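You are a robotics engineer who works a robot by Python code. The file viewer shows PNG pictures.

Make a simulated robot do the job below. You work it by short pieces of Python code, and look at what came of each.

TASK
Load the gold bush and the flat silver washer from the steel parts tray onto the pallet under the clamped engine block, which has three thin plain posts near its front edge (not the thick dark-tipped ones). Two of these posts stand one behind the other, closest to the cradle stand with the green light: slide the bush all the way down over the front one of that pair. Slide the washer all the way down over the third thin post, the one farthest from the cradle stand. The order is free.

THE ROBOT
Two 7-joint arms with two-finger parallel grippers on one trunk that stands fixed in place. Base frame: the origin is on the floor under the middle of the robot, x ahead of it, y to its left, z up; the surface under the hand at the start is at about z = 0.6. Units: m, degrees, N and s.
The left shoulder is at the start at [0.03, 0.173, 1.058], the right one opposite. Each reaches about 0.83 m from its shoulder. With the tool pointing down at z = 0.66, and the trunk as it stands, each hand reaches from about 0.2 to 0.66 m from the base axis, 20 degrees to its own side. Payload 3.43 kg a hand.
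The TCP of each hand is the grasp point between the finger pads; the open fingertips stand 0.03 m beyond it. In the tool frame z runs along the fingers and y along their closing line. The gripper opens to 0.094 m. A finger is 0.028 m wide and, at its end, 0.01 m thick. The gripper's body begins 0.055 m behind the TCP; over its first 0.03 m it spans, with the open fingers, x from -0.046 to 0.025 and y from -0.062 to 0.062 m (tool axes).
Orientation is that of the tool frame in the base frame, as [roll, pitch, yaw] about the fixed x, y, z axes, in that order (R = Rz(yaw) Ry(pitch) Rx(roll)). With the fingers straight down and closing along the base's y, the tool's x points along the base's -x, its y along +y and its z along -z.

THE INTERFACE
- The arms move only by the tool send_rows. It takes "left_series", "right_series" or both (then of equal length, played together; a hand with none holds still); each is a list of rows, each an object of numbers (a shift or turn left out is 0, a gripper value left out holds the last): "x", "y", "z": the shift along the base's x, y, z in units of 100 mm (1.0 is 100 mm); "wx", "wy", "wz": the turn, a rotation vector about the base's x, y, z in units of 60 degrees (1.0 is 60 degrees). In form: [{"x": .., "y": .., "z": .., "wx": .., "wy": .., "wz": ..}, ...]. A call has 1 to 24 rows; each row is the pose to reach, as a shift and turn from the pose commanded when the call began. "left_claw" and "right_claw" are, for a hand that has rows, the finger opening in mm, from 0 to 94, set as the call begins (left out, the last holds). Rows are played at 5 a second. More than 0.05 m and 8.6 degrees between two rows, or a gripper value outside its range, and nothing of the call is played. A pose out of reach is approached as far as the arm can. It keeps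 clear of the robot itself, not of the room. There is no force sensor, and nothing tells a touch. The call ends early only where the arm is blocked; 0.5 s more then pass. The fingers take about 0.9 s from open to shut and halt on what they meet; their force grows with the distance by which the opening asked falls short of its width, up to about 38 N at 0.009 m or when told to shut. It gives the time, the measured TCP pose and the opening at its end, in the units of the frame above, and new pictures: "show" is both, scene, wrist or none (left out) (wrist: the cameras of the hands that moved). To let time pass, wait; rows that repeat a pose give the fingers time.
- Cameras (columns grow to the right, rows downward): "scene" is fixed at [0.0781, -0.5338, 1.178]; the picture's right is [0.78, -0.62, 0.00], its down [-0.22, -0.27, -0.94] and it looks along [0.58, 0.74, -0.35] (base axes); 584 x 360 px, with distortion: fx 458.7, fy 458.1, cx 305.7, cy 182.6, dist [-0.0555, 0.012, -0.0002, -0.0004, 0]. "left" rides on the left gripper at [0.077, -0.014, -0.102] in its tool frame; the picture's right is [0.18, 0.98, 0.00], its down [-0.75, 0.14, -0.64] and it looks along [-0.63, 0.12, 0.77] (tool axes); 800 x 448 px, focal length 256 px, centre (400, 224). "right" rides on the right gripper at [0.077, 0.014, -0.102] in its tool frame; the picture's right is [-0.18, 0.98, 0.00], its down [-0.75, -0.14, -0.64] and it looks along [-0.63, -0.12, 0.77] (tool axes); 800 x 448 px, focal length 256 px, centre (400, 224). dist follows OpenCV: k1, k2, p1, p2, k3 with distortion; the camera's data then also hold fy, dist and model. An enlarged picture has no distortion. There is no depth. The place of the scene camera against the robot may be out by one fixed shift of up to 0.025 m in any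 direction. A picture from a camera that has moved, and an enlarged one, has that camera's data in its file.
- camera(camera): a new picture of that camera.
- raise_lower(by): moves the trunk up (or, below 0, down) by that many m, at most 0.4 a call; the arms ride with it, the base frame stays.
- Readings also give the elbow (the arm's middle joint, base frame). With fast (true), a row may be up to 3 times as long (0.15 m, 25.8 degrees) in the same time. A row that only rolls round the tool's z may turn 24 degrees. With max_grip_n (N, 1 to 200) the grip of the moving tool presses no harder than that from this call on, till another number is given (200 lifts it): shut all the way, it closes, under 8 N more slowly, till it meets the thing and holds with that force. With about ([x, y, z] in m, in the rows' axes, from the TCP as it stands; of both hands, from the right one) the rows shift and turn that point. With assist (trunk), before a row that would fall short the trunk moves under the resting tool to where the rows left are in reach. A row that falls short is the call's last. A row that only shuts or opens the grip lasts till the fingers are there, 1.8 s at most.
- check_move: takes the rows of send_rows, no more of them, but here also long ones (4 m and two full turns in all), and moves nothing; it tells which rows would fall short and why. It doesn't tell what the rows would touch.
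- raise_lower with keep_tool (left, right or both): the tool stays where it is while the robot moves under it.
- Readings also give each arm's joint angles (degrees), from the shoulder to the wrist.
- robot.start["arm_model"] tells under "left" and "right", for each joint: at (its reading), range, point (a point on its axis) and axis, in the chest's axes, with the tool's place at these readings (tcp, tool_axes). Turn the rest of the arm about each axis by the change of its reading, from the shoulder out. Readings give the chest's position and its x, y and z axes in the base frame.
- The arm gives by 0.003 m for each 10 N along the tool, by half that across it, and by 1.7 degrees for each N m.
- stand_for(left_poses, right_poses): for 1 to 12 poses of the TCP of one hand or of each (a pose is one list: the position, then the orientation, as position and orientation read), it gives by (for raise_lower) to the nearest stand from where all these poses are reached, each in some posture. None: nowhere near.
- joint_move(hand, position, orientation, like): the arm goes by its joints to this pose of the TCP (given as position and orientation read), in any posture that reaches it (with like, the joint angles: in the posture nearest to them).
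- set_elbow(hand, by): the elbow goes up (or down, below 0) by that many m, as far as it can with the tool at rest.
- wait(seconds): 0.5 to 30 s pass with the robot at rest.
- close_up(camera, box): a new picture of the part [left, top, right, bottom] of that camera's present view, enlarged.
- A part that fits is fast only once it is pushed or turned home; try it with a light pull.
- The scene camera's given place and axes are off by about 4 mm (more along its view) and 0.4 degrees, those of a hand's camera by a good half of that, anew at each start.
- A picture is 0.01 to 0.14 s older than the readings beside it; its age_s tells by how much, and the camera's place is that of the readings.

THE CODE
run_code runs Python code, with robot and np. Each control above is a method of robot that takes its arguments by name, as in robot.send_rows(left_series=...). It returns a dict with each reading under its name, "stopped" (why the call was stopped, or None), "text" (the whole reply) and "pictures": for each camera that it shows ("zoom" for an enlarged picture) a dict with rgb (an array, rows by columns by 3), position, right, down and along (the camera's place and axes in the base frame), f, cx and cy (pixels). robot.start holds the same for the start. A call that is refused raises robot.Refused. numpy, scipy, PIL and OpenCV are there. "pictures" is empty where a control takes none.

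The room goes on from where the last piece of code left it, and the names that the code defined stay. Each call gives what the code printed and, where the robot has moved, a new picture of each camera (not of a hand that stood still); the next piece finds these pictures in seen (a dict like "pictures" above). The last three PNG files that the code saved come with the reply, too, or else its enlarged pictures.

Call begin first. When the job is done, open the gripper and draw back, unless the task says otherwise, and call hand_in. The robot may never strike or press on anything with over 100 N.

Request:
begin()

```text
The code runs in /workdir/runs/start0.
time: 0.0
left_position: [0.4985, 0.2999, 1.0274]
left_orientation: [-179.9, 0.0, -180.0]
left_finger_gap: 0.0941
left_joint angles: [3.6, 27.5, -5.3, 81.6, -18.7, 69.1, -1.8]
left_elbow: [0.212, 0.2795, 1.3078]
right_position: [0.4565, -0.1222, 1.1219]
right_orientation: [180.0, -0.1, -180.0]
right_finger_gap: 0.0938
right_joint angles: [-17.6, 21.9, 0.9, 84.7, -19.6, 80.6, 22.9]
right_elbow: [0.1756, -0.2264, 1.3424]
trunk travel left (down, up): [-0.175, 0.235]
chest position: [0.0012, 0.0001, 1.058]
chest axes: [[1.0, -0.0002, 0.0], [0.0002, 1.0, 0.0], [0.0, 0.0, 1.0]]
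at 0 s; pictures: scene, right, left
```

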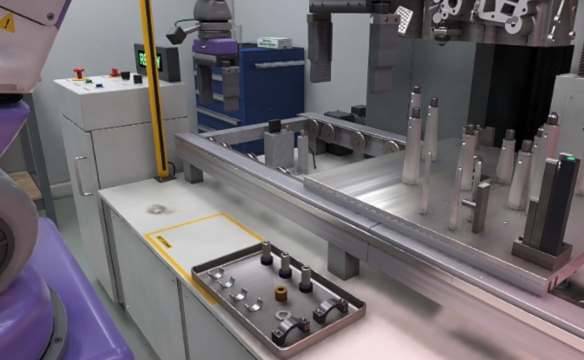

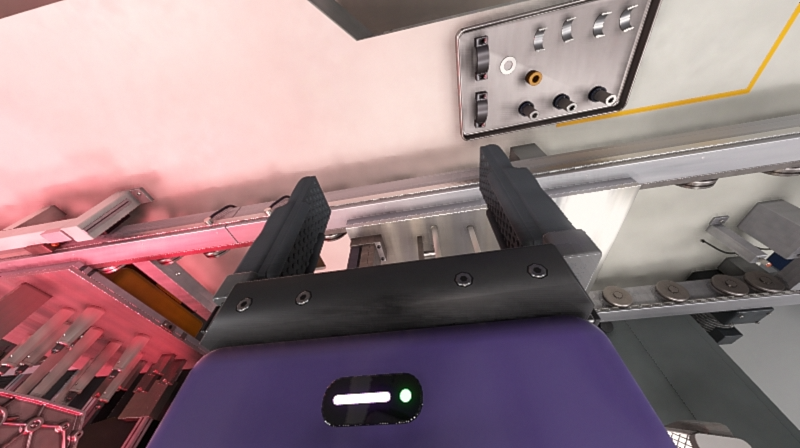

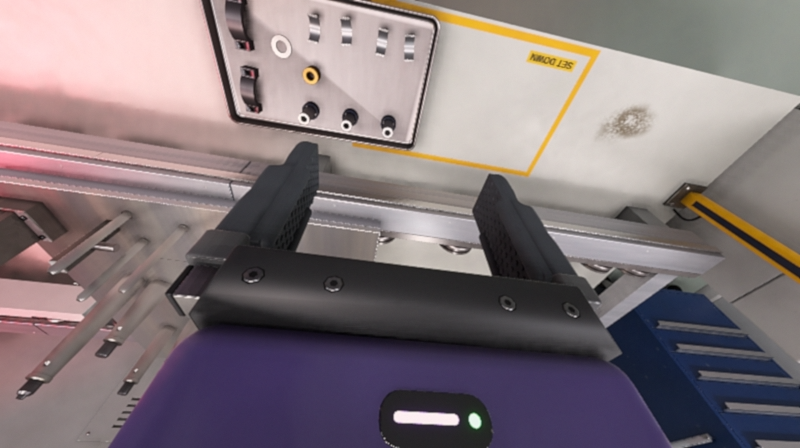

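```python
import json
for k,v in robot.start.items():
    if k!='pictures': print(k, v if k!='text' else '')
for k,p in robot.start['pictures'].items():
    print(k,{a:(b if a!='rgb' else b.shape) for a,b in p.items()})
r=robot.close_up(camera='scene',box=[380,70,584,300])
r=robot.close_up(camera='scene',box=[180,230,380,360])
```

```text
stopped None
text 
time 0.0
left_position [0.4985, 0.2999, 1.0274]
left_orientation [-179.9, 0.0, -180.0]
left_finger_gap 0.0941
left_joint angles [3.6, 27.5, -5.3, 81.6, -18.7, 69.1, -1.8]
left_elbow [0.212, 0.2795, 1.3078]
right_position [0.4565, -0.1222, 1.1219]
right_orientation [180.0, -0.1, -180.0]
right_finger_gap 0.0938
right_joint angles [-17.6, 21.9, 0.9, 84.7, -19.6, 80.6, 22.9]
right_elbow [0.1756, -0.2264, 1.3424]
trunk travel left (down, up) [-0.175, 0.235]
chest position [0.0012, 0.0001, 1.058]
chest axes [[1.0, -0.0002, 0.0], [0.0002, 1.0, 0.0], [0.0, 0.0, 1.0]]
arm_model {'left': {'at': [3.56, 27.45, -5.31, 81.63, -18.66, 69.11, -1.81], 'range': [[-129.0, 129.0], [-84.0, 118.0], [-147.0, 147.0], [2.0, 147.0], [-164.0, 164.0], [-115.0, 115.0], [-172.0, 172.0]], 'point': [[0.03, 0.1192, -0.1485], [0.03, 0.1734, 0.0], [0.0745, 0.2055, 0.0797], [0.2094, 0.2795, 0.2485], [0.31, 0.2941, 0.246], [0.499, 0.3, 0.1738], [0.499, 0.3, 0.1038]], 'axis': [[0.0, 0.3429, 0.9394], [-0.0621, 0.9376, -0.3422], [-0.4601, -0.3312, -0.8238], [-0.1438, 0.9434, -0.2989], [-0.9338, -0.0294, 0.3566], [-0.0315, 0.9995, -0.0001], [0.0, 0.0001, 1.0]], 'slides': [False, False, False, False, False, False, False], 'tcp': [0.499, 0.3, -0.0312], 'tool_axes': [[-1.0, 0.0002, 0.0], [0.0002, 1.0, -0.0001], [0.0, -0.0001, -1.0]]}, 'right': {'at': [-17.61, 21.91, 0.86, 84.67, -19.58, 80.58, 22.89], 'range': [[-129.0, 129.0], [-84.0, 118.0], [-147.0, 147.0],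 [2.0, 147.0], [-164.0, 164.0], [-115.0, 115.0], [-172.0, 172.0]], 'point': [[0.03, -0.1192, -0.1485], [0.03, -0.1734, 0.0], [0.0644, -0.194, 0.088], [0.1759, -0.2274, 0.2846], [0.2721, -0.1997, 0.302], [0.456, -0.1221, 0.2689], [0.456, -0.1221, 0.1989]], 'axis': [[0.0, 0.3429, -0.9394], [-0.3026, 0.8953, 0.3268], [0.3556, -0.2121, 0.9103], [-0.3159, 0.8893, 0.3306], [0.9089, 0.3837, -0.1637], [-0.3889, 0.9213, 0.0], [0.0, 0.0001, -1.0]], 'slides': [False, False, False, False, False, False, False], 'tcp': [0.456, -0.1221, 0.0639], 'tool_axes': [[-1.0, 0.0001, 0.0], [0.0001, 1.0, 0.0001], [0.0, 0.0001, -1.0]]}}
scene {'position': array([ 0.0781, -0.5338,  1.178 ]), 'right': array([ 0.7849, -0.6197,  0.    ]), 'down': array([-0.2156, -0.273 , -0.9375]), 'along': array([ 0.5809,  0.7358, -0.3479]), 'f': 458.7, 'cx': 305.7, 'cy': 182.6, 'fy': 458.1, 'dist': array([-0.0555,  0.012 , -0.0002, -0.0004,  0.    ]), 'model': 'radial', 'age_s': 0.049, 'rgb': (360, 584, 3)}
right {'position': array([ 0.3806, -0.1072,  1.2248]), 'right': array([1.846e-01, 9.828e-01, 8.000e-04]), 'down': array([ 0.7537, -0.1422,  0.6416]), 'along': array([ 0.6307, -0.1179, -0.767 ]), 'f': 256.0, 'cx': 400.0, 'cy': 224.0, 'age_s': 0.023, 'rgb': (448, 800, 3)}
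left {'position': array([0.422 , 0.2857, 1.1291]), 'right': array([-1.815e-01,  9.834e-01, -6.000e-04]), 'down': array([0.754 , 0.1395, 0.6418]), 'along': array([ 0.6312,  0.1161, -0.7669]), 'f': 256.0, 'cx': 400.0, 'cy': 224.0, 'age_s': 0.038, 'rgb': (448, 800, 3)}
at 0 s; pictures: 002_zoom.png, 003_zoom.png
```

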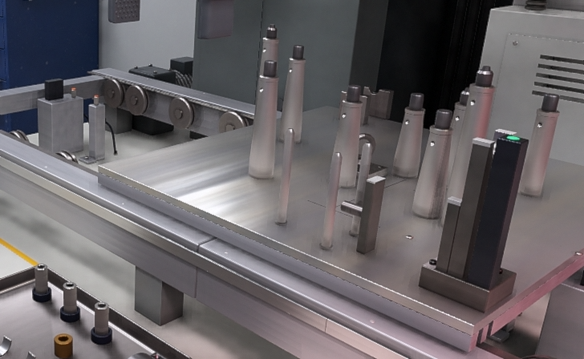

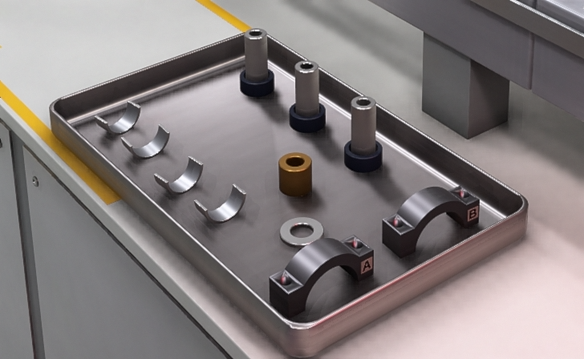

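```python
from PIL import Image
def save(p,name,scale=1):
    im=Image.fromarray(p['rgb'])
    if scale!=1: im=im.resize((int(im.width*scale),int(im.height*scale)),Image.LANCZOS)
    im.save(name)
r=robot.close_up(camera='scene',box=[405,135,515,245]); Z1=r['pictures']['zoom']; save(Z1,'a.png',2)
print({a:(b if a!='rgb' else b.shape) for a,b in Z1.items()})
r=robot.close_up(camera='scene',box=[380,0,584,130]); save(r['pictures']['zoom'],'b.png',2)
r=robot.close_up(camera='left',box=[0,190,250,420]); save(r['pictures']['zoom'],'c.png',1.5)
```

```text
{'position': array([ 0.0781, -0.5338,  1.178 ]), 'right': array([ 0.7849, -0.6197,  0.    ]), 'down': array([-0.2156, -0.273 , -0.9375]), 'along': array([ 0.5809,  0.7358, -0.3479]), 'f': 1478.0, 'cx': -210.2, 'cy': 155.2, 'age_s': 0.049, 'rgb': (359, 584, 3)}
at 0 s; pictures: a.png, b.png, c.png
```

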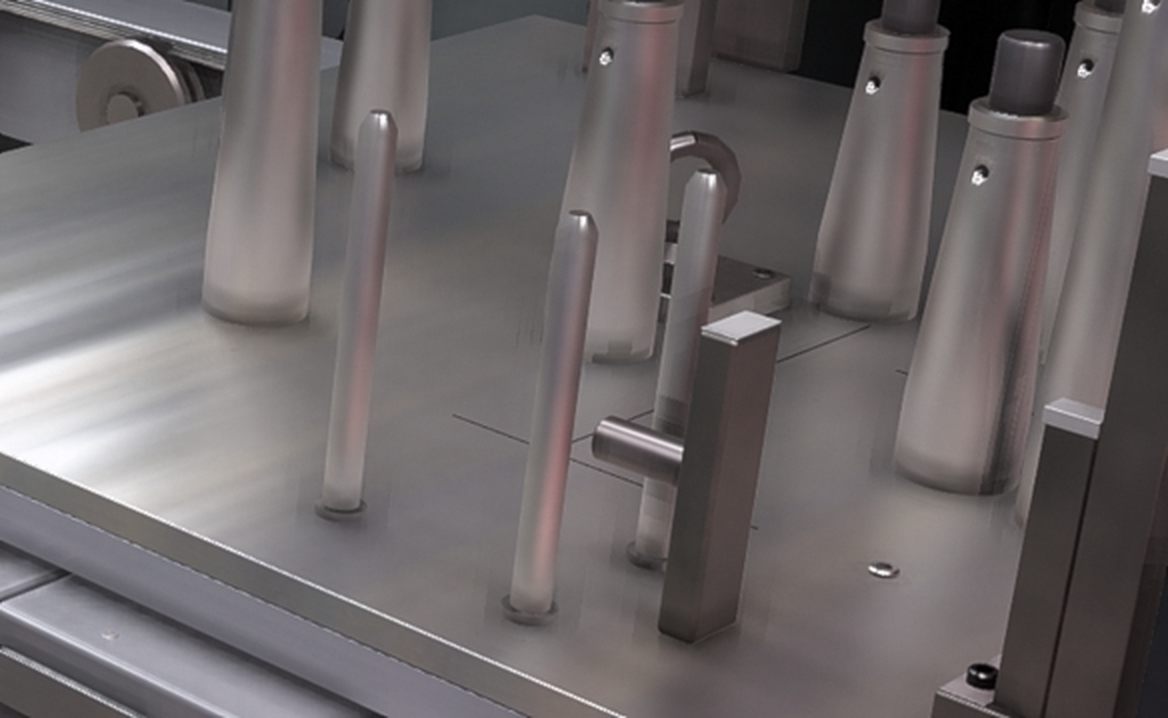

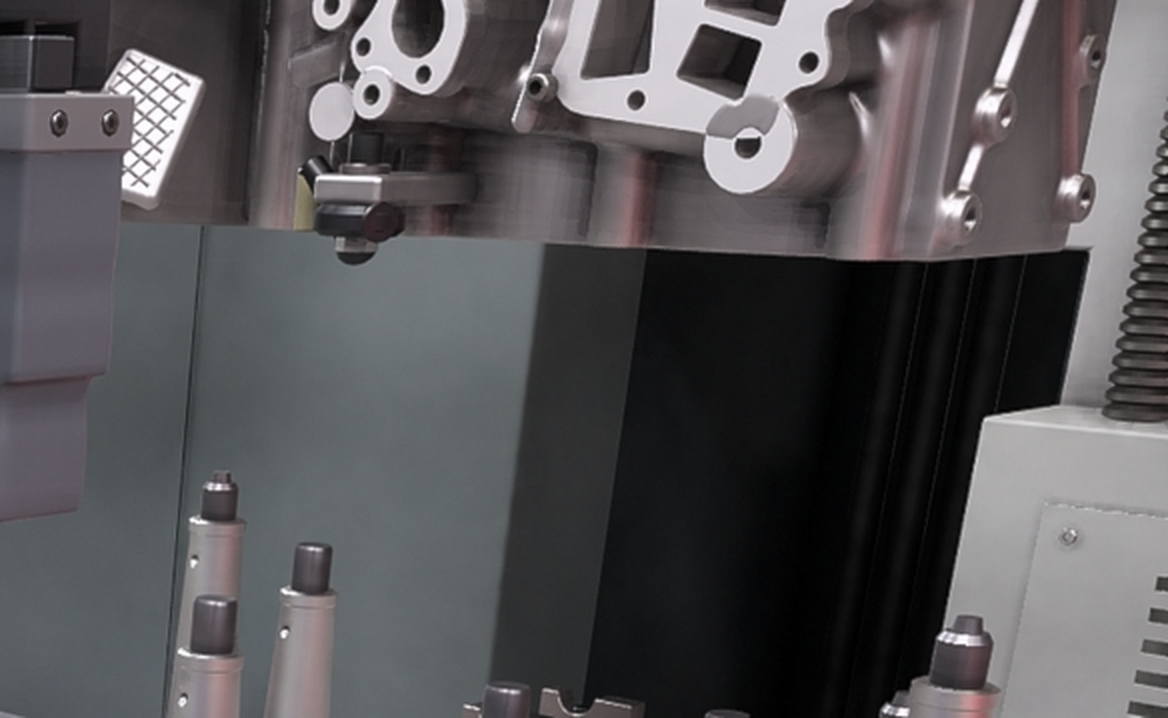

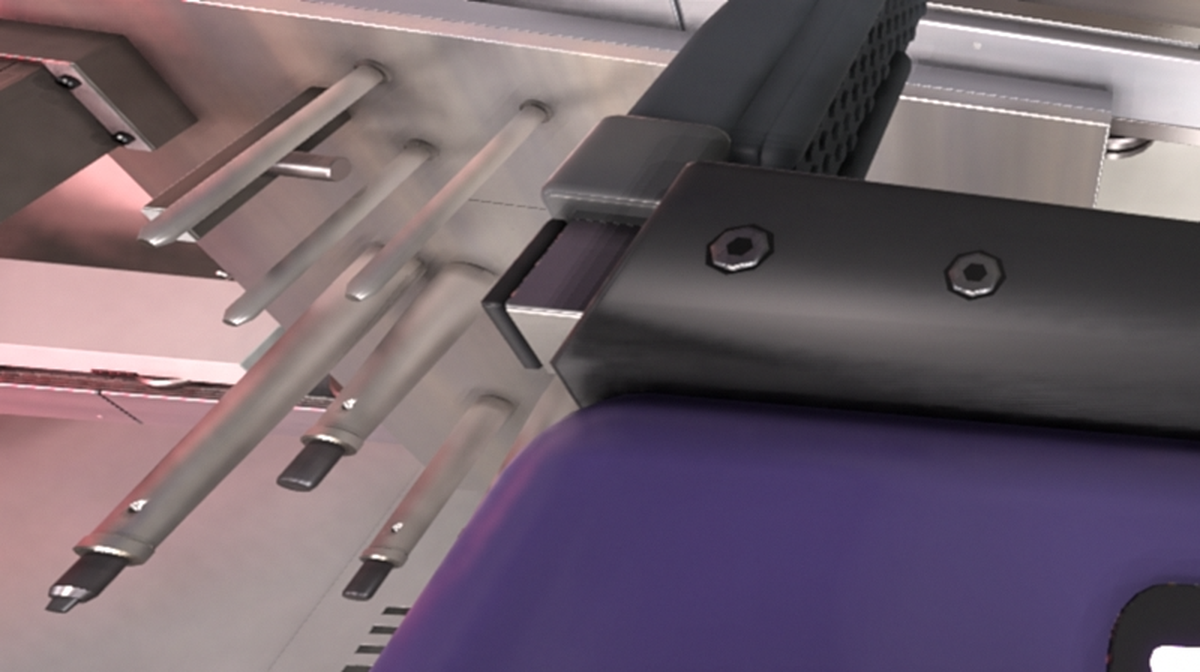

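```python
import cv2
from scipy.spatial.transform import Rotation as Rot
ZL=r['pictures']['zoom']
def ray(p,u,v):
    if 'dist' in p and p.get('dist') is not None:
        K=np.array([[p['f'],0,p['cx']],[0,p.get('fy',p['f']),p['cy']],[0,0,1]])
        x,y=cv2.undistortPoints(np.array([[[u,v]]],float),K,np.array(p['dist']))[0,0]
    else:
        x=(u-p['cx'])/p['f']; y=(v-p['cy'])/p['f']
    d=np.array(p['along'])+x*np.array(p['right'])+y*np.array(p['down'])
    return np.array(p['position']),d/np.linalg.norm(d)
def tri(*obs):
    A=np.zeros((3,3));b=np.zeros(3);rs=[]
    for p,u,v in obs:
        o,d=ray(p,u,v);M=np.eye(3)-np.outer(d,d);A+=M;b+=M@o;rs.append((o,M))
    X=np.linalg.solve(A,b)
    return X.round(4),[round(float(np.linalg.norm(M@(X-o))),4) for o,M in rs]
def onz(p,u,v,z):
    o,d=ray(p,u,v);return (o+d*(z-o[2])/d[2]).round(4)
def proj(p,X):
    q=np.array(X)-p['position'];z=q@p['along']
    return np.array([p['cx']+p['f']*(q@p['right'])/z,p['cy']+p['f']*(q@p['down'])/z]).round(1)
for n,a,b in [('W top',(380,112),(355,295)),('W base',(342,510),(535,112)),('F top',(582,212),(150,240)),('F base',(532,610),(372,72)),('R top',(706,170),(232,320)),('R base',(650,555),(420,152))]:
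    print(n,tri((Z1,a[0]/2,a[1]/2),(ZL,b[0]/1.5,b[1]/1.5)))
S=robot.start['pictures']
print('bush',tri((S['scene'],281,289),(S['left'],311,75),(S['right'],534,78)))
print('washer',tri((S['scene'],283,315),(S['left'],281,46),(S['right'],508,65)))
r=robot.close_up(camera='left',box=[200,0,440,150]); ZLt=r['pictures']['zoom'];save(ZLt,'a.png',1.5)
r=robot.close_up(camera='right',box=[440,0,680,150]); ZRt=r['pictures']['zoom'];save(ZRt,'b.png',1.5)
r=robot.close_up(camera='right',box=[320,190,520,290]); ZRp=r['pictures']['zoom'];save(ZRp,'c.png',1.5)
```

```text
W top (array([ 0.7734, -0.0275,  0.9286]), [0.0039, 0.0039])
W base (array([ 0.7729, -0.0275,  0.802 ]), [0.0039, 0.0039])
F top (array([ 0.7577, -0.1067,  0.9216]), [0.0042, 0.0042])
F base (array([ 0.7572, -0.1062,  0.8028]), [0.0043, 0.0043])
R top (array([ 0.8178, -0.1067,  0.9221]), [0.0037, 0.0037])
R base (array([ 0.8178, -0.1056,  0.8033]), [0.003, 0.003])
bush (array([0.5396, 0.1464, 0.63  ]), [0.0088, 0.0072, 0.0035])
washer (array([0.5088, 0.0955, 0.6108]), [0.007, 0.0056, 0.0015])
at 0 s; pictures: a.png, b.png, c.png
```

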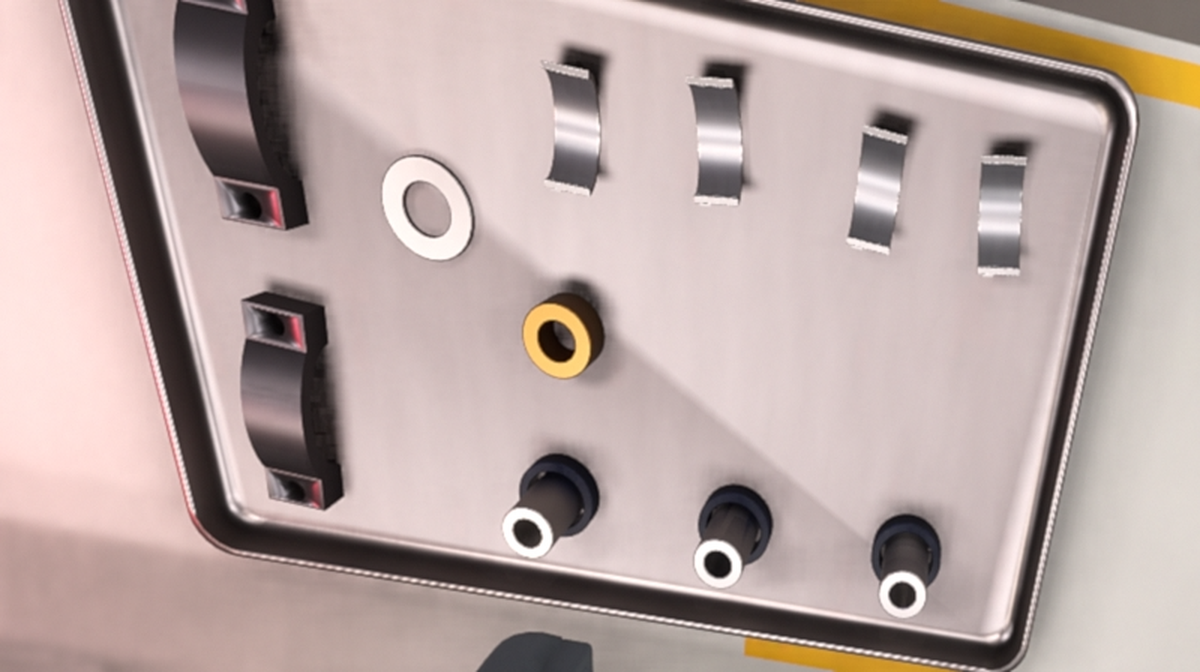

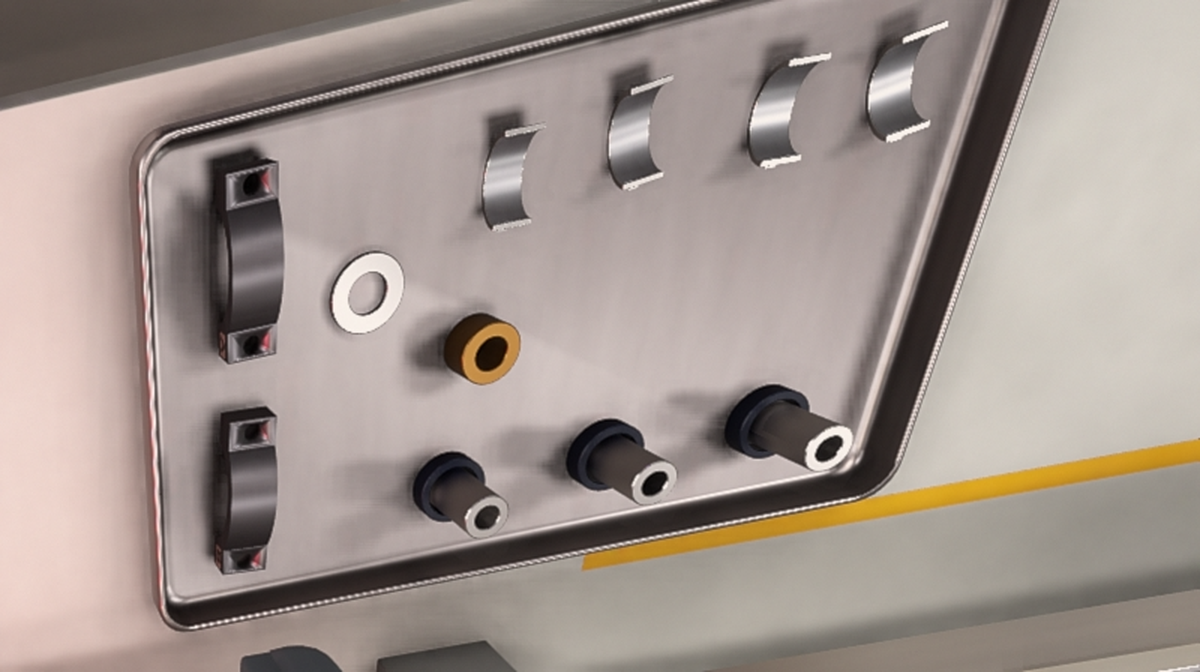

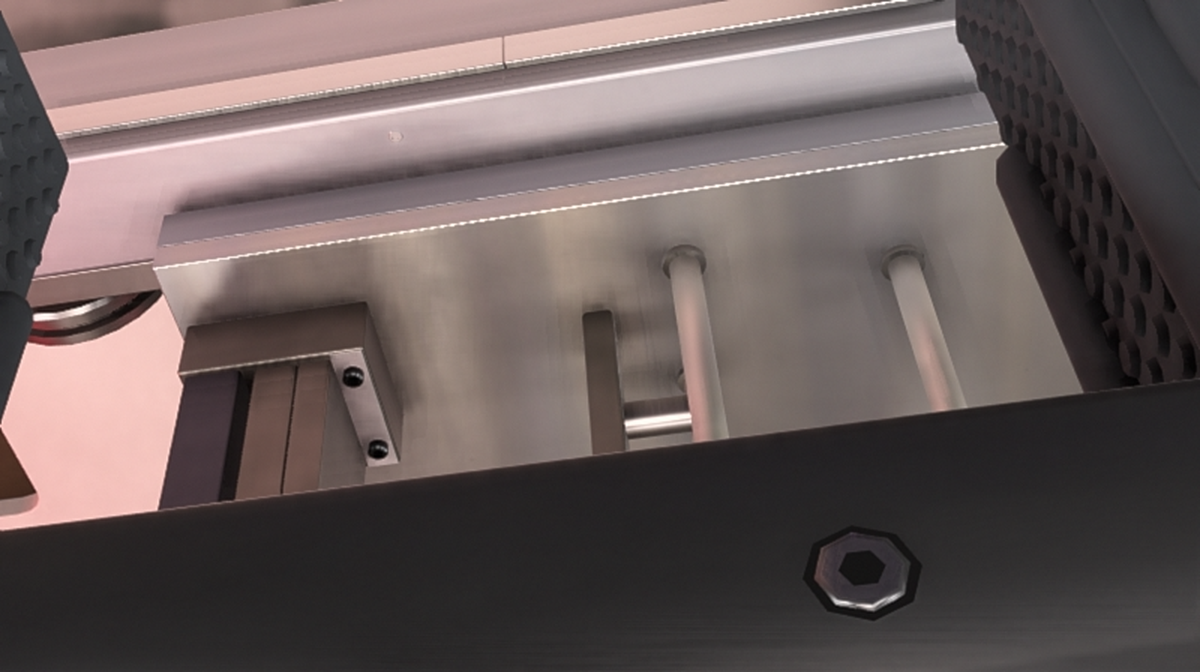

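```python
def T2(pa,a,sa,pb,b,sb): return tri((pa,a[0]/sa,a[1]/sa),(pb,b[0]/sb,b[1]/sb))
print('bush top',T2(ZLt,(557,341),1.5,ZRt,(491,353),1.5))
print('washer',T2(ZLt,(427,208),1.5,ZRt,(367,293),1.5))
print('sleeve1 top',T2(ZLt,(527,533),1.5,ZRt,(486,517),1.5))
print('sleeve2 top',T2(ZLt,(717,564),1.5,ZRt,(654,483),1.5))
print('capA hole',T2(ZLt,(246,205),1.5,ZRt,(252,344),1.5))
print('capB hole',T2(ZLt,(272,326),1.5,ZRt,(252,433),1.5))
print('capB hole2',T2(ZLt,(294,490),1.5,ZRt,(248,559),1.5))
print('F base',T2(ZL,(372,72),1.5,ZRp,(684,262),1.5))
print('W base',T2(ZL,(535,112),1.5,ZRp,(903,264),1.5))
for n,pts,z in [('bush OD',[(523,341),(592,341),(557,303),(557,378)],.63),('bush ID',[(538,341),(576,341)],.63),('washer OD',[(382,200),(473,216),(420,156),(435,260)],.608),('washer ID',[(403,205),(452,212)],.608)]:
    P=[onz(ZLt,u/1.5,v/1.5,z) for u,v in pts]; print(n,P,np.linalg.norm(P[0]-P[1]))
# T-post
print('Tpost top',T2(Z1,(742,326),2,ZL,(165,222),1.5))
print('Tpost peg',T2(Z1,(600,437),2,ZL,(340,168),1.5))
for u,v in [(660,632),(693,643),(738,622)]: print(onz(Z1,u/2,v/2,0.803))
for u,v in [(0,455),(620,715),(255,310),(615,350),(960,475)]: print(onz(Z1,u/2,v/2,0.803))
```

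```text
bush top (array([0.5383, 0.149 , 0.6259]), [0.0017, 0.0017])
washer (array([0.5069, 0.0972, 0.6064]), [0.002, 0.002])
sleeve1 top (array([0.6019, 0.1432, 0.6578]), [0.0013, 0.0013])
sleeve2 top (array([0.6006, 0.2184, 0.6573]), [0.0013, 0.0013])
capA hole (array([0.5142, 0.0403, 0.6265]), [0.0015, 0.0015])
capB hole (array([0.5531, 0.0413, 0.625 ]), [0.0015, 0.0015])
capB hole2 (array([0.6131, 0.0398, 0.6273]), [0.0012, 0.0012])
F base (array([ 0.7514, -0.1013,  0.8028]), [0.0001, 0.0001])
W base (array([ 0.7671, -0.0233,  0.8027]), [0.0002, 0.0002])
bush OD [array([0.5381, 0.1375, 0.63  ]), array([0.5333, 0.1634, 0.63  ]), array([0.5228, 0.1508, 0.63  ]), array([0.5487, 0.1498, 0.63  ])] 0.02634103262972048
bush ID [array([0.537 , 0.1431, 0.63  ]), array([0.5344, 0.1574, 0.63  ])] 0.014534441853748649
washer OD [array([0.5052, 0.0818, 0.608 ]), array([0.5041, 0.1148, 0.608 ]), array([0.4888, 0.0973, 0.608 ]), array([0.5212, 0.0993, 0.608 ])] 0.033018328243568
washer ID [array([0.5053, 0.0893, 0.608 ]), array([0.5042, 0.1072, 0.608 ])] 0.017933767033169578
Tpost top (array([ 0.7849, -0.142 ,  0.8933]), [0.0037, 0.0037])
Tpost peg (array([ 0.7876, -0.1024,  0.8471]), [0.0039, 0.0039])
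[ 0.7819 -0.134   0.803 ]
[ 0.783  -0.1437  0.803 ]
[ 0.8049 -0.1442  0.803 ]
[0.7276 0.0703 0.803 ]
[ 0.7298 -0.1556  0.803 ]
[0.8979 0.107  0.803 ]
[0.9654 0.0021 0.803 ]
[ 0.9548 -0.1296  0.803 ]
at 0 s; pictures: none, as the robot has not moved
```

```python
r=robot.close_up(camera='scene',box=[290,0,440,95]); ZF=r['pictures']['zoom'];save(ZF,'a.png',2)
r=robot.close_up(camera='scene',box=[150,0,290,125]); save(r['pictures']['zoom'],'b.png',2)
AM=robot.start['arm_model']
from scipy.optimize import least_squares
def fk(h,q,chest=np.array([0.0012,0,1.058]),full=False):
    m=AM[h];R=np.eye(3);t=np.zeros(3);pts=[]
    for i in range(7):
        a=np.array(m['axis'][i]);a=a/np.linalg.norm(a);p=np.array(m['point'][i])
        pts.append(R@p+t+chest)
        Ri=Rot.from_rotvec(a*np.radians(q[i]-m['at'][i])).as_matrix()
        t=t+R@(p-Ri@p);R=R@Ri
    P=R@np.array(m['tcp'])+t+chest;RR=R@np.array(m['tool_axes']).T
    return (P,RR,pts) if full else (P,RR)
def ik(h,P,R,q0,cz=1.058,w=1e-4):
    m=AM[h];lo,hi=np.array(m['range']).T;ch=np.array([0.0012,0,cz])
    def f(q):
        p,r=fk(h,q,ch);return np.r_[(p-P)*10,Rot.from_matrix(r@R.T).as_rotvec(),w*(q-q0)]
    s=least_squares(f,np.clip(q0,lo+3,hi-3),bounds=(lo+2,hi-2));return s.x.round(1),round(float(np.linalg.norm(s.fun[:6])),4)
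def Rt(tilt,yaw,top=True):
    th=np.radians(tilt);z=np.array([np.sin(th),0,-np.cos(th)]);x=np.array([np.cos(th),0,np.sin(th)])*(1 if top else -1)
    return Rot.from_euler('z',yaw,degrees=True).as_matrix()@np.c_[x,np.cross(z,x),z]
def eul(R): return Rot.from_matrix(R).as_euler('xyz',degrees=True).round(2).tolist()
for h,q0s in [('right',[[-17,22,0,85,-20,40,-157],[-17,22,0,85,-20,40,160],[-17,22,0,85,150,-40,20],[-17,22,0,85,-150,-40,20]]),('left',[[3,27,0,85,-20,40,-165],[3,27,0,85,-20,40,165],[3,27,0,85,150,-40,0],[3,27,0,85,-150,-40,0]])]:
  for P,cz in [([0.49,0.097,0.635],0.95),([0.735,-0.1,0.96],1.058),([0.735,-0.1,0.835],1.0)]:
    print(h,P)
    for q0 in q0s: print('   ',ik(h,np.array(P),Rt(45,0),np.array(q0,float),cz))
```

```text
right [0.49, 0.097, 0.635]
    (array([ -16.4,   78.4,   17.3,  101.4, -131.9,   59.6,  -43.1]), 0.0002)
    (array([-48.8,  78.8, -18.7, 101.5,  53. , -32.4, 167. ]), 0.0001)
    (array([-15.3,  78.7,  18.5, 101.4,  47.7, -60.5, 136. ]), 0.0002)
    (array([ -58.8,   83.2,  -30. ,  101.5, -132.3,   23.4,    2.8]), 0.0001)
right [0.735, -0.1, 0.96]
    (array([ -17.2,   59. ,  -17.3,   63.1,  -29.5,   19. , -149.9]), 0.0)
    (array([-28.9,  64.9, -43.2,  63.1,  28.5,  18.9, 170. ]), 0.0002)
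    (array([-15.9,  58.6, -14.5,  63.1, 145.5, -19.7,  33.3]), 0.0)
    (array([ -26.9,   63.5,  -38.5,   63.1, -162. ,  -17.9,   -2.9]), 0.0)
right [0.735, -0.1, 0.835]
    (array([ -17.7,   66. ,  -22.7,   63.8,  -25.7,   11.1, -148.9]), 0.0001)
    (array([-24.4,  69.6, -37.5,  63.8,  26.6,  11.2, 170. ]), 0.0002)
    (array([-16.8,  65.7, -20.9,  63.8, 149.1, -11.5,  35.1]), 0.0001)
    (array([ -23.3,   68.8,  -34.9,   63.8, -162. ,  -10.6,   -3.4]), 0.0)
left [0.49, 0.097, 0.635]
    (array([ -29.6,   69.5,  -27.7,  121.6,   10.1,  -45.5, -170. ]), 0.0001)
    (array([-13.4,  64.2, -11.2, 121.6,  17. , -49.5, 167.7]), 0.0001)
    (array([ 36.1,  76.8,  39.6, 121.6,  21.8, -68.5, 110.5]), 0.0002)
    (array([ -10.4,   63.7,   -8. ,  121.6, -162. ,   50.4,  -16. ]), 0.0001)
left [0.735, -0.1, 0.96]
    (array([ -27.7,   86.5,  -12.1,   17.1,  -32. ,   46.8, -141.7]), 0.0009)
    (array([-45.7,  97.8, -96.2,  45.6,  89.8,  40.3, 170. ]), 0.1618)
    (array([-27.2,  86.5,  -8.5,  17.1, 144. , -47.1,  39. ]), 0.0008)
    (array([ -20.3,   88.2,   41.9,   18. ,  -89.3,   53.8, -135.9]), 0.0018)
left [0.735, -0.1, 0.835]
    (array([ -26.8,   90.4,  -15.1,   21.6,  -33.2,   39.1, -136.2]), 0.0003)
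    (array([-43.8, 102.2, -91.4,  44.7,  89.8,  34. , 170. ]), 0.15)
    (array([-26.3,  90.3, -11.8,  21.6, 143. , -39.5,  44.6]), 0.0003)
    (array([ -17.7,   92.1,   37.1,   21.9,  -90.6,   47.9, -129.1]), 0.001)
at 0 s; pictures: a.png, b.png
```

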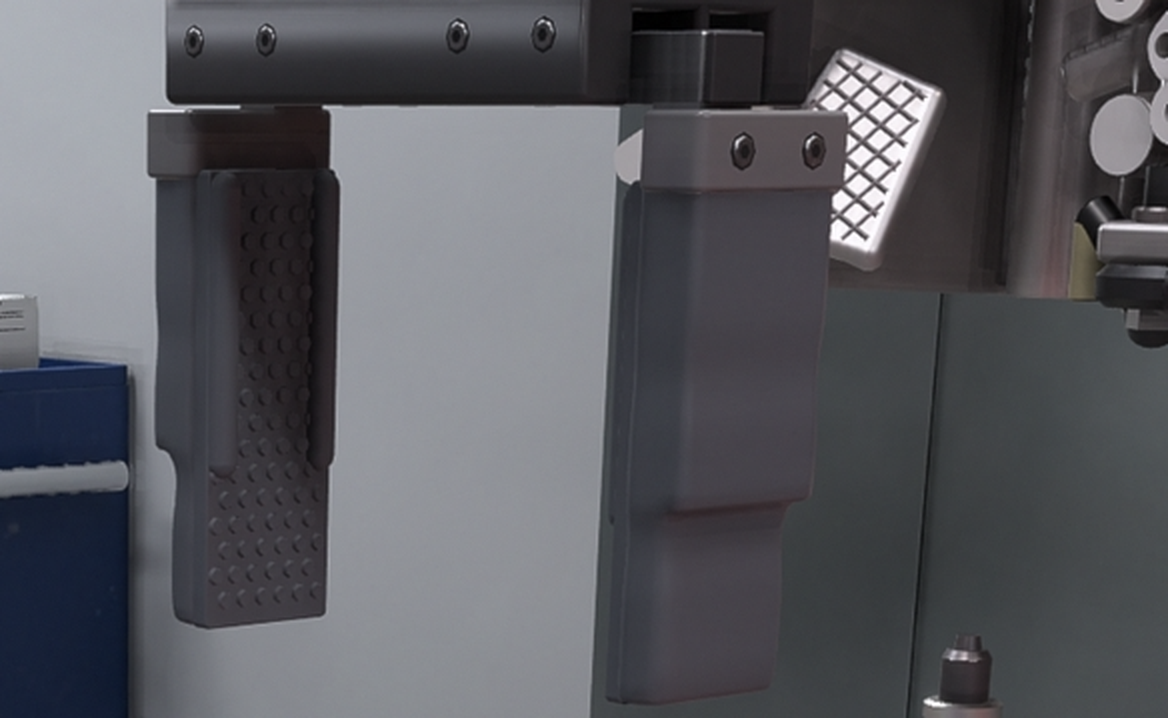

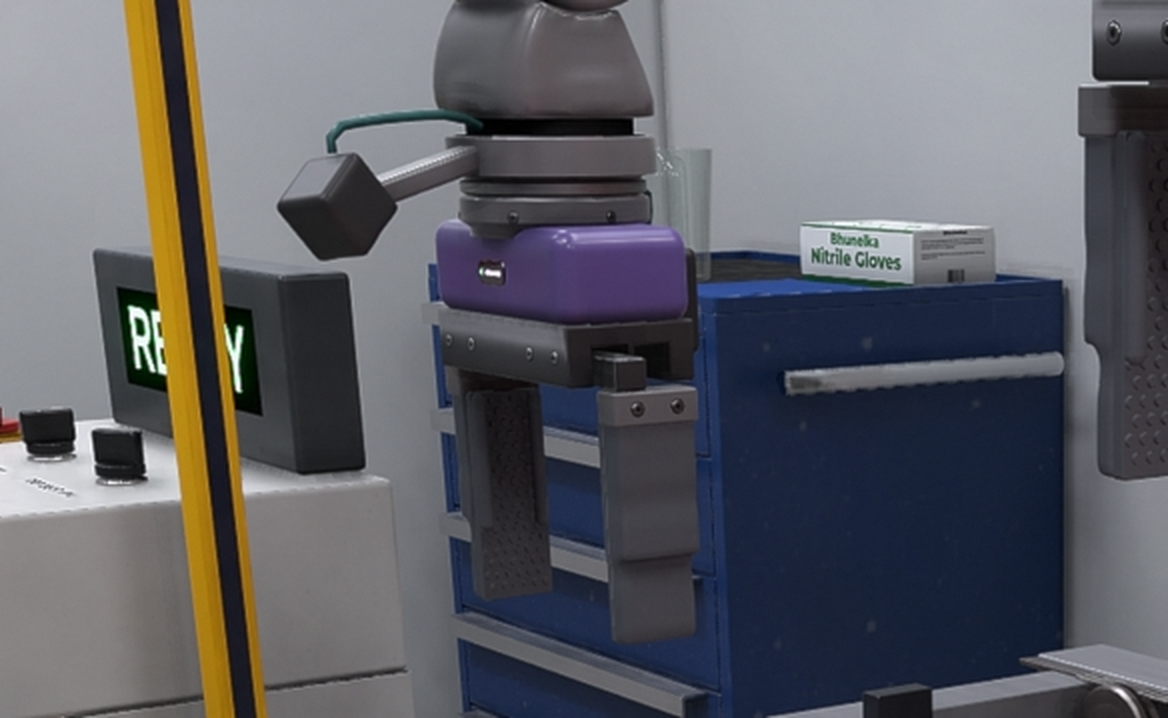

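```python
ST=dict(robot.start)
def upd(r):
    for k,v in r.items():
        if k not in('pictures','text'): ST[k]=v
def pose(h): return np.array(ST[h+'_position']),Rot.from_euler('xyz',ST[h+'_orientation'],degrees=True).as_matrix()
CMD={h:pose(h) for h in('left','right')}
CMD['left']=(CMD['left'][0],Rt(0,0,False));CMD['right']=(CMD['right'][0],Rt(0,0,False))
def mkrows(h,P,R,step=0.03,ang=7,hold=0):
    P0,R0=CMD[h];d=np.array(P,float)-P0;w=Rot.from_matrix(R@R0.T).as_rotvec()
    n=int(max(1,np.ceil(np.linalg.norm(d)/step),np.ceil(np.degrees(np.linalg.norm(w))/ang)))
    return d,w,n
def row(d,w): 
    d=d*10;w=np.degrees(w)/60
    return dict(x=float(d[0]),y=float(d[1]),z=float(d[2]),wx=float(w[0]),wy=float(w[1]),wz=float(w[2]))
def rep(h):
    P,R=pose(h);Pc,Rc=CMD[h]
    print(h,'t',ST['time'],'pos',P,'err mm',((P-Pc)*1000).round(1),'rot err',np.degrees(Rot.from_matrix(R@Rc.T).as_rotvec()).round(1),'gap',ST[h+'_finger_gap'],'q',ST[h+'_joint angles'],'elb',ST[h+'_elbow'],'chest',ST['chest position'][2],'stop',ST.get('stopped'))
def move(h,P=None,R=None,step=0.03,ang=7,claw=None,hold=0,quiet=False,**kw):
    P=CMD[h][0] if P is None else np.array(P,float);R=CMD[h][1] if R is None else R
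    d,w,n=mkrows(h,P,R,step,ang)
    i=0
    while i<n:
        m=min(24-hold,n-i)
        rows=[row(d*(k+1)/n,w*(k+1)/n) for k in range(m)]
        if i+m==n: rows+= [rows[-1]]*hold
        a={h+'_series':rows};a.update(kw)
        if claw is not None:a[h+'_claw']=claw
        r=robot.send_rows(**a);upd(r)
        CMD[h]=(CMD[h][0]+d*m/n,Rot.from_rotvec(w*m/n).as_matrix()@CMD[h][1]);i+=m
        if r['stopped'] or np.linalg.norm(pose(h)[0]-CMD[h][0])>0.008:
            print('!!',r['text']);rep(h);CMD[h]=pose(h);raise RuntimeError('move fell short')
    if not quiet: rep(h)
    return r
def check(h,P,R):
    d,w,n=mkrows(h,P,R,0.04,8);n=min(n,24)
    print(robot.check_move(**{h+'_series':[row(d*(k+1)/n,w*(k+1)/n) for k in range(n)]})['text'])
def zoom(cam,box,name=None,scale=1.5):
    p=robot.close_up(camera=cam,box=[int(round(b)) for b in box])['pictures']['zoom']
    if cam!='scene': p['tool']=pose(cam);p['cmd']=CMD[cam]
    if name: save(p,name,scale)
    return p
def cam(c):
    p=robot.camera(camera=c)['pictures'][c]
    if c!='scene': p['tool']=pose(c);p['cmd']=CMD[c]
    return p
def zoomat(c,X,wpx=140,name=None,scale=1.5):
    p=cam(c);u,v=proj(p,X);H,W=p['rgb'].shape[:2];hp=wpx*H/W
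    l=np.clip(u-wpx/2,0,W-wpx);t=np.clip(v-hp/2,0,H-hp)
    return zoom(c,[l,t,l+wpx,t+hp],name,scale)
ZS=zoom('scene',[240,272,338,332],'a.png',2)
check('left',[0.507,0.11,0.74],Rt(0,0,False))
move('left',[0.507,0.11,0.74],Rt(0,0,False))
```

```text
every row is in reach
left t 2.9 pos [0.5081 0.1098 0.7379] err mm [ 1.1 -0.2 -2.1] rot err [-0.1 -0.   0. ] gap 0.0941 q [-8.7, 63.6, -9.1, 88.0, -22.6, 32.3, 24.1] elb [0.3359, 0.174, 1.1757] chest 1.058 stop None
at 3 s; pictures: scene, left, a.png
```

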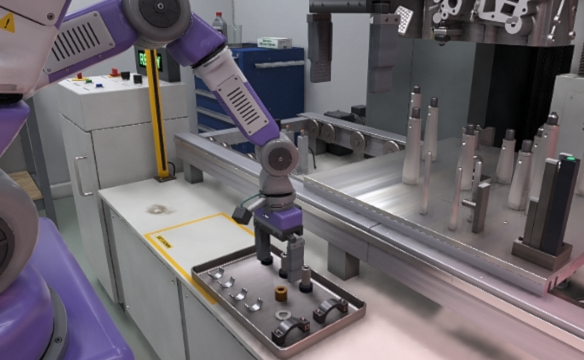

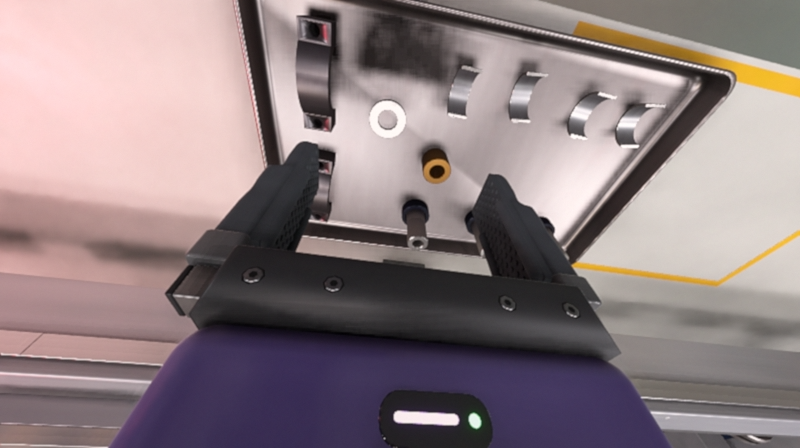

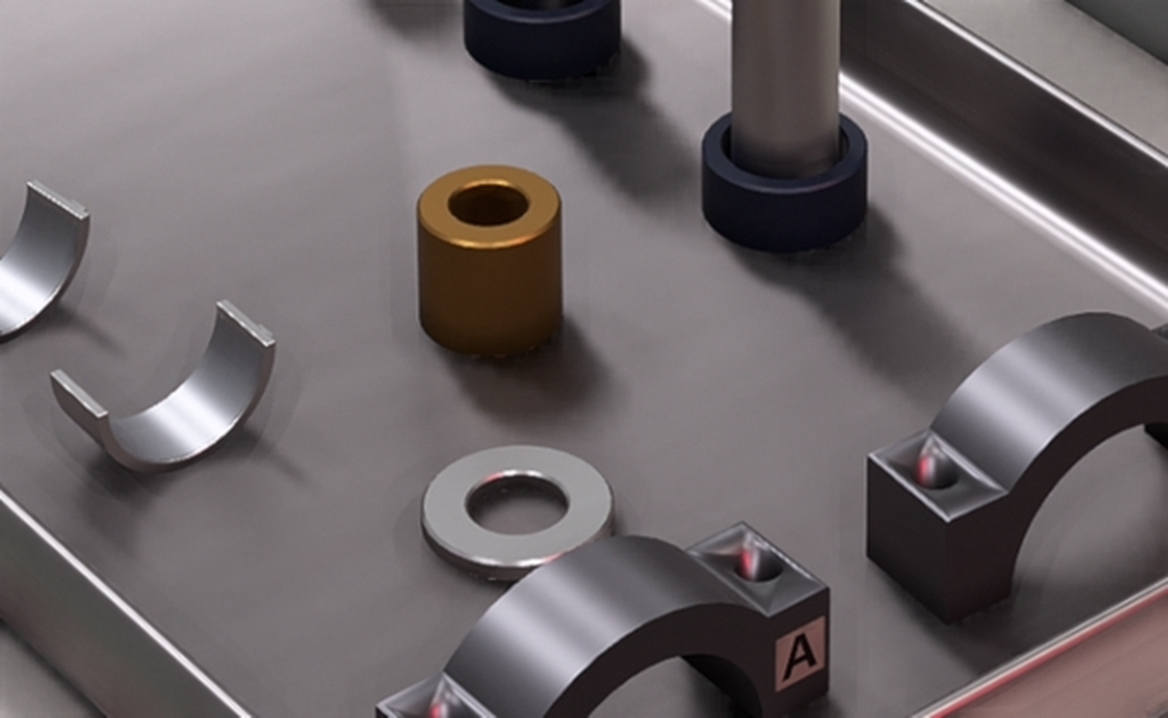

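```python
from scipy.ndimage import map_coordinates, gaussian_filter
def projN(p,X):
    q=X-p['position'];M=np.linalg.inv(np.c_[p['right'],p['down'],p['along']]);c=q@M.T
    return np.stack([p['cx']+p['f']*c[...,0]/c[...,2],p['cy']+p['f']*c[...,1]/c[...,2]],-1)
def fitcirc(p,X,r,win=0.003,arc=(0,360),it=3,chan=None):
    im=gaussian_filter(p['rgb'].astype(float),(1,1,0));X=np.array(X,float)
    for k in range(it):
        a=np.radians(np.linspace(arc[0],arc[1],120,endpoint=False));s=np.linspace(-win,win,121)
        D=np.stack([np.cos(a),np.sin(a),0*a],-1);Q=X+D[:,None]*(r+s)[None,:,None];uv=projN(p,Q)
        V=np.stack([map_coordinates(im[...,c],[uv[...,1]-0.5,uv[...,0]-0.5],order=1,mode='nearest') for c in range(3)],-1)
        g=np.linalg.norm(np.gradient(V,axis=1),axis=-1);j=g.argmax(1);E=Q[np.arange(len(a)),j,:2]
        f=least_squares(lambda t:np.linalg.norm(E-t[:2],axis=1)-t[2],[X[0],X[1],r],loss='cauchy',f_scale=0.0001)
        X[:2]=f.x[:2];r=f.x[2];win=max(win/2,0.0006)
    return X,r,float(np.median(abs(f.fun)))
def draw(p,circs=(),pts=(),name='a.png',scale=1.5):
    im=cv2.resize(p['rgb'],None,fx=scale,fy=scale,interpolation=cv2.INTER_CUBIC).copy()
    for X,r in circs:
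        a=np.linspace(0,2*np.pi,40,endpoint=False);uv=projN(p,np.array(X)+r*np.stack([np.cos(a),np.sin(a),0*a],-1))*scale
        for u,v in uv: cv2.circle(im,(int(u),int(v)),1,(0,255,0),-1)
    for X in pts:
        u,v=projN(p,np.array(X))*scale;cv2.drawMarker(im,(int(u),int(v)),(255,0,0),cv2.MARKER_CROSS,12,1)
    Image.fromarray(im).save(name)
r=robot.wait(seconds=1);upd(r);rep('left')
VL=[]
VL.append(zoomat('left',[0.522,0.123,0.615],160,'a.png'))
move('left',[0.56,0.11,0.74]);upd(robot.wait(seconds=0.5));rep('left')
VL.append(zoomat('left',[0.522,0.123,0.615],200,'b.png'))
move('left',[0.50,0.11,0.70]);upd(robot.wait(seconds=0.5));rep('left')
VL.append(zoomat('left',[0.522,0.123,0.615],200,'c.png'))
```

```text
left t 3.9 pos [0.508  0.1102 0.7383] err mm [ 1.   0.2 -1.7] rot err [-0.1 -0.   0. ] gap 0.0941 q [-8.7, 63.5, -9.1, 88.1, -22.6, 32.3, 24.0] elb [0.3336, 0.1754, 1.1784] chest 1.058 stop None
left t 4.8 pos [0.5615 0.1092 0.7393] err mm [ 1.5 -0.8 -0.7] rot err [-0.1  0.1  0. ] gap 0.0941 q [-6.0, 70.0, -6.3, 70.6, -20.9, 42.9, 19.5] elb [0.3441, 0.1738, 1.1406] chest 1.058 stop None
left t 5.3 pos [0.5614 0.1094 0.7395] err mm [ 1.4 -0.6 -0.5] rot err [-0.1 -0.   0. ] gap 0.0941 q [-6.0, 69.9, -6.4, 70.9, -20.9, 42.6, 19.6] elb [0.3476, 0.1727, 1.1413] chest 1.058 stop None
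left t 6.3 pos [0.4989 0.11   0.6997] err mm [-1.1  0.  -0.3] rot err [-0.1 -0.   0. ] gap 0.0941 q [-8.1, 68.3, -10.3, 87.4, -22.7, 27.9, 24.6] elb [0.339, 0.1673, 1.1529] chest 1.058 stop None
left t 6.8 pos [0.4992 0.1102 0.7   ] err mm [-0.8  0.2  0. ] rot err [-0.1 -0.   0. ] gap 0.0941 q [-8.0, 68.3, -10.3, 87.3, -22.7, 28.0, 24.5] elb [0.339, 0.1673, 1.1529] chest 1.058 stop None
at 7 s; pictures: scene, left, a.png, b.png, c.png
```

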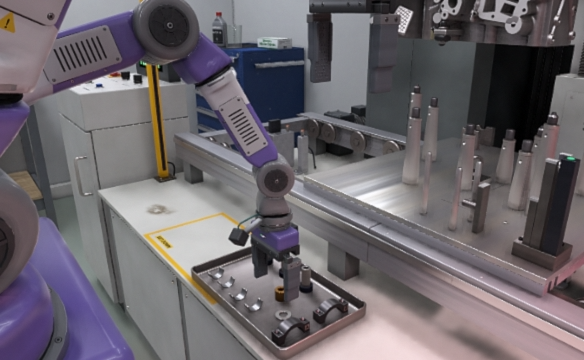

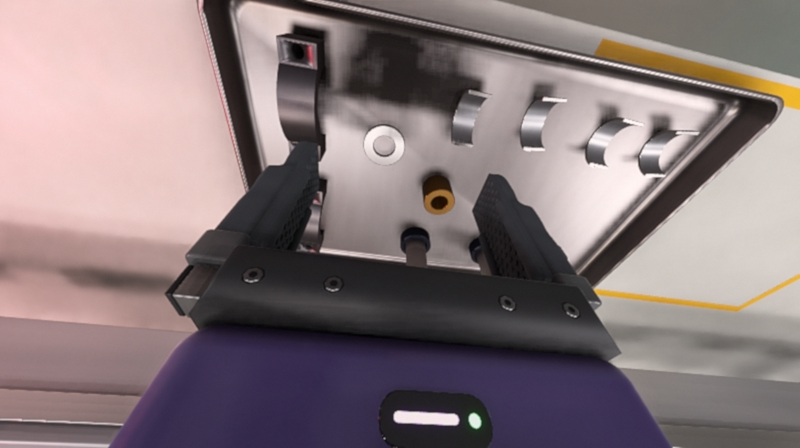

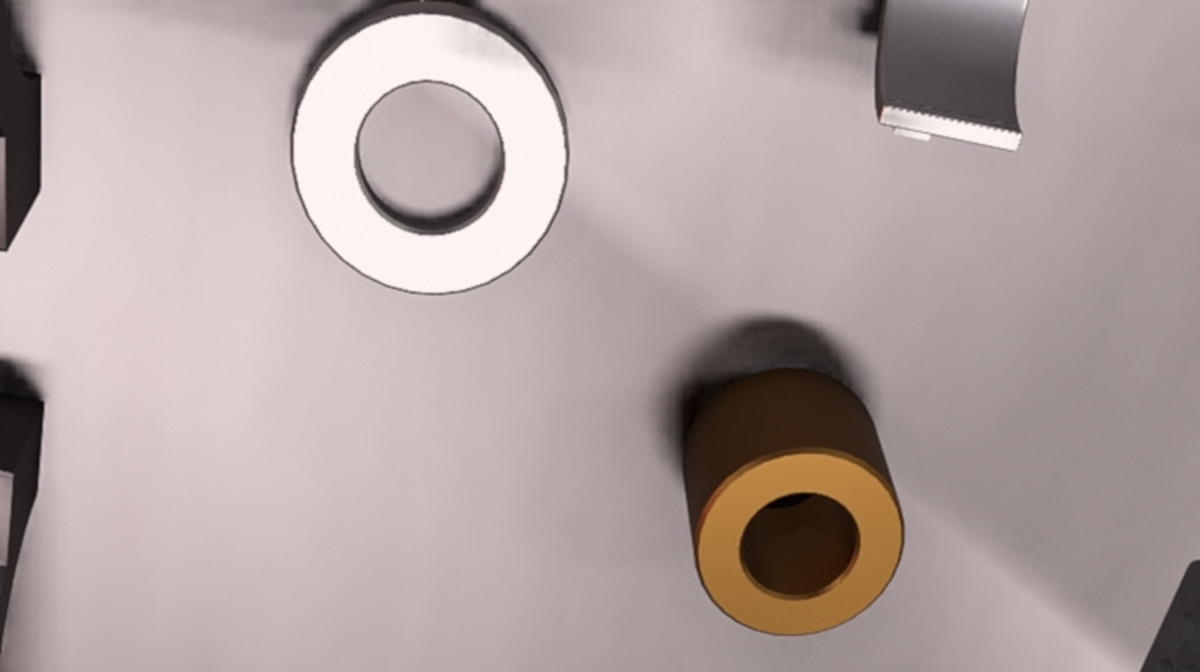

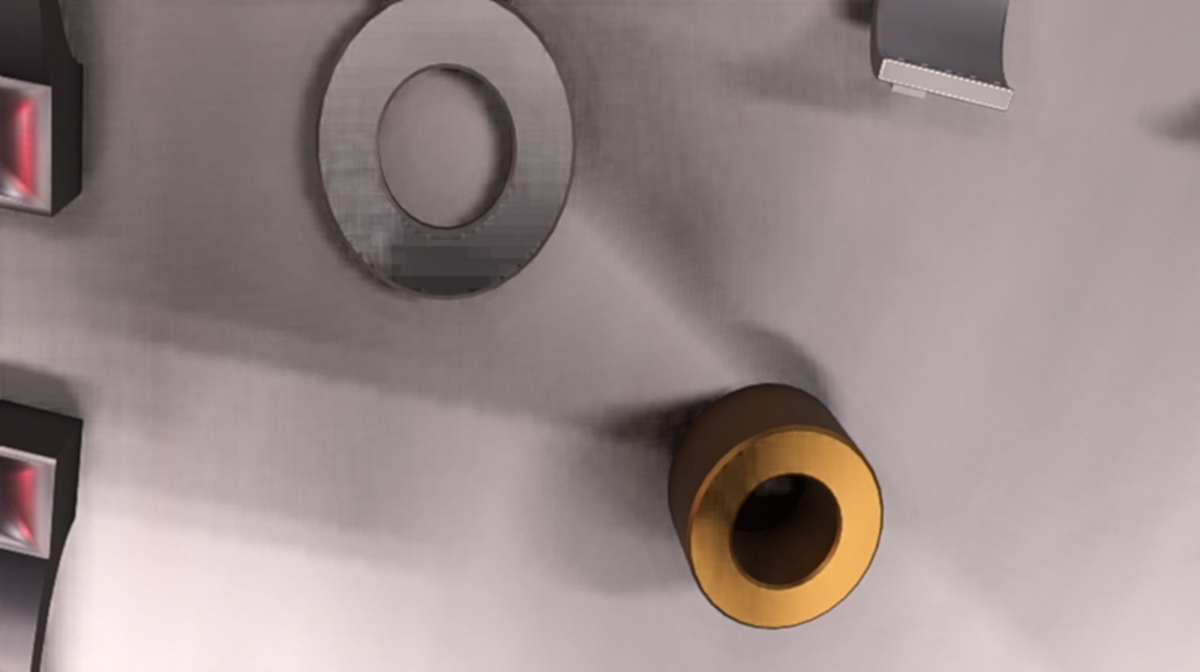

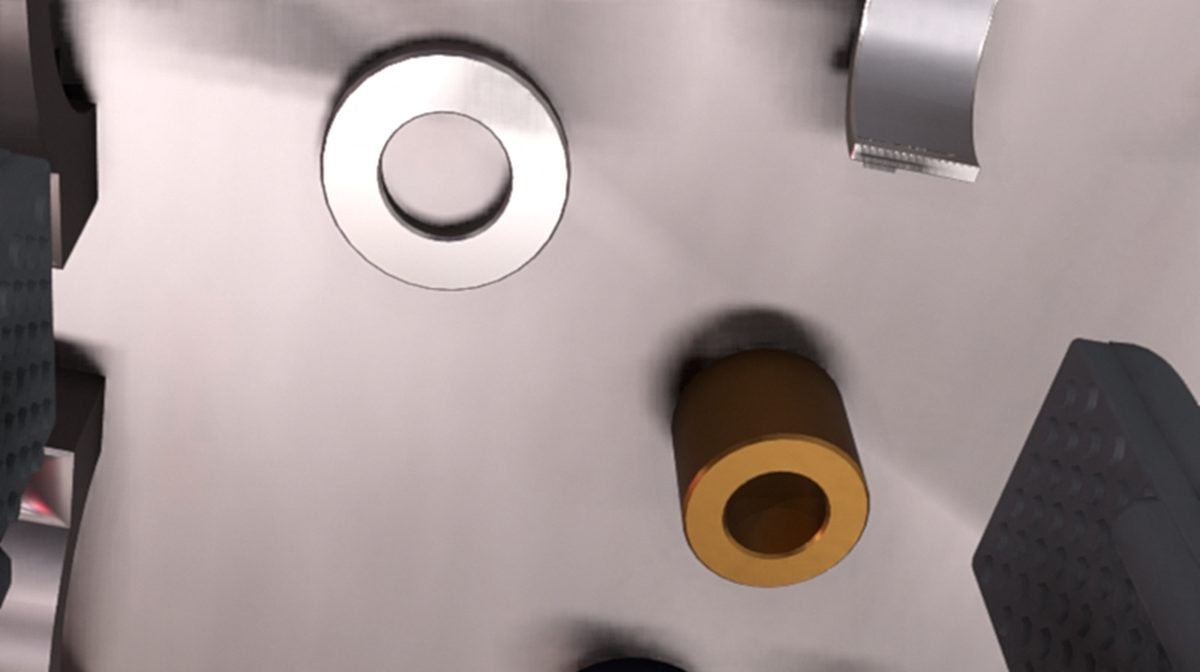

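```python
def circtri(views,guess,z,r,win=0.002):
    obs=[];rr=[]
    for p,(u,v) in zip(views,guess):
        X,r1,e=fitcirc(p,onz(p,u,v,z),r,win);uv=projN(p,X);obs.append((p,*uv));rr.append((r1,p['position'][2]))
    X,e=tri(*obs)
    print(X,e,'diam',[round(2*r1*(cz-X[2])/(cz-z),4) for r1,cz in rr]);return X,obs
g=lambda L:[(u/1.5,v/1.5) for u,v in L]
Wo=circtri(VL+[ZLt],g([(430,157),(446,148),(445,174),(427,208)]),0.608,0.0163)
Wi=circtri(VL+[ZLt],g([(430,157),(446,148),(445,174),(427,208)]),0.608,0.009)
Bi=circtri(VL+[ZLt],g([(800,545),(787,531),(776,514),(557,341)]),0.628,0.0073)
Bo=circtri(VL+[ZLt],g([(800,545),(787,531),(776,514),(557,341)]),0.628,0.0127)
p=zoom('left',[270,120,530,265])
P,R=pose('left');gp=ST['left_finger_gap']/2
draw(p,pts=[P+R@np.array([x,y,0.03]) for x in(-0.014,0.014) for y in (-gp,gp,-gp-0.01,gp+0.01)],name='a.png')
print(R.T@(p['position']-P),R.T@p['along'],R.T@p['right'])
```

```text
[0.5059 0.0991 0.6106] [0.0006, 0.0009, 0.0005, 0.001] diam [np.float64(0.0316), np.float64(0.0318), np.float64(0.0314), np.float64(0.0316)]
[0.5055 0.0992 0.6111] [0.0008, 0.0005, 0.0005, 0.0009] diam [np.float64(0.0177), np.float64(0.0169), np.float64(0.0176), np.float64(0.0177)]
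[0.5367 0.1503 0.6304] [0.0007, 0.0007, 0.0006, 0.0009] diam [np.float64(0.0147), np.float64(0.0146), np.float64(0.0146), np.float64(0.0142)]
[0.5368 0.1503 0.6298] [0.0006, 0.001, 0.0006, 0.001] diam [np.float64(0.0257), np.float64(0.0251), np.float64(0.0257), np.float64(0.0247)]
[ 0.0766     -0.01437783 -0.10187506] [-0.6318      0.11913692  0.76589323] [ 0.1833      0.9830985  -0.00171583]
at 7 s; pictures: a.png
```

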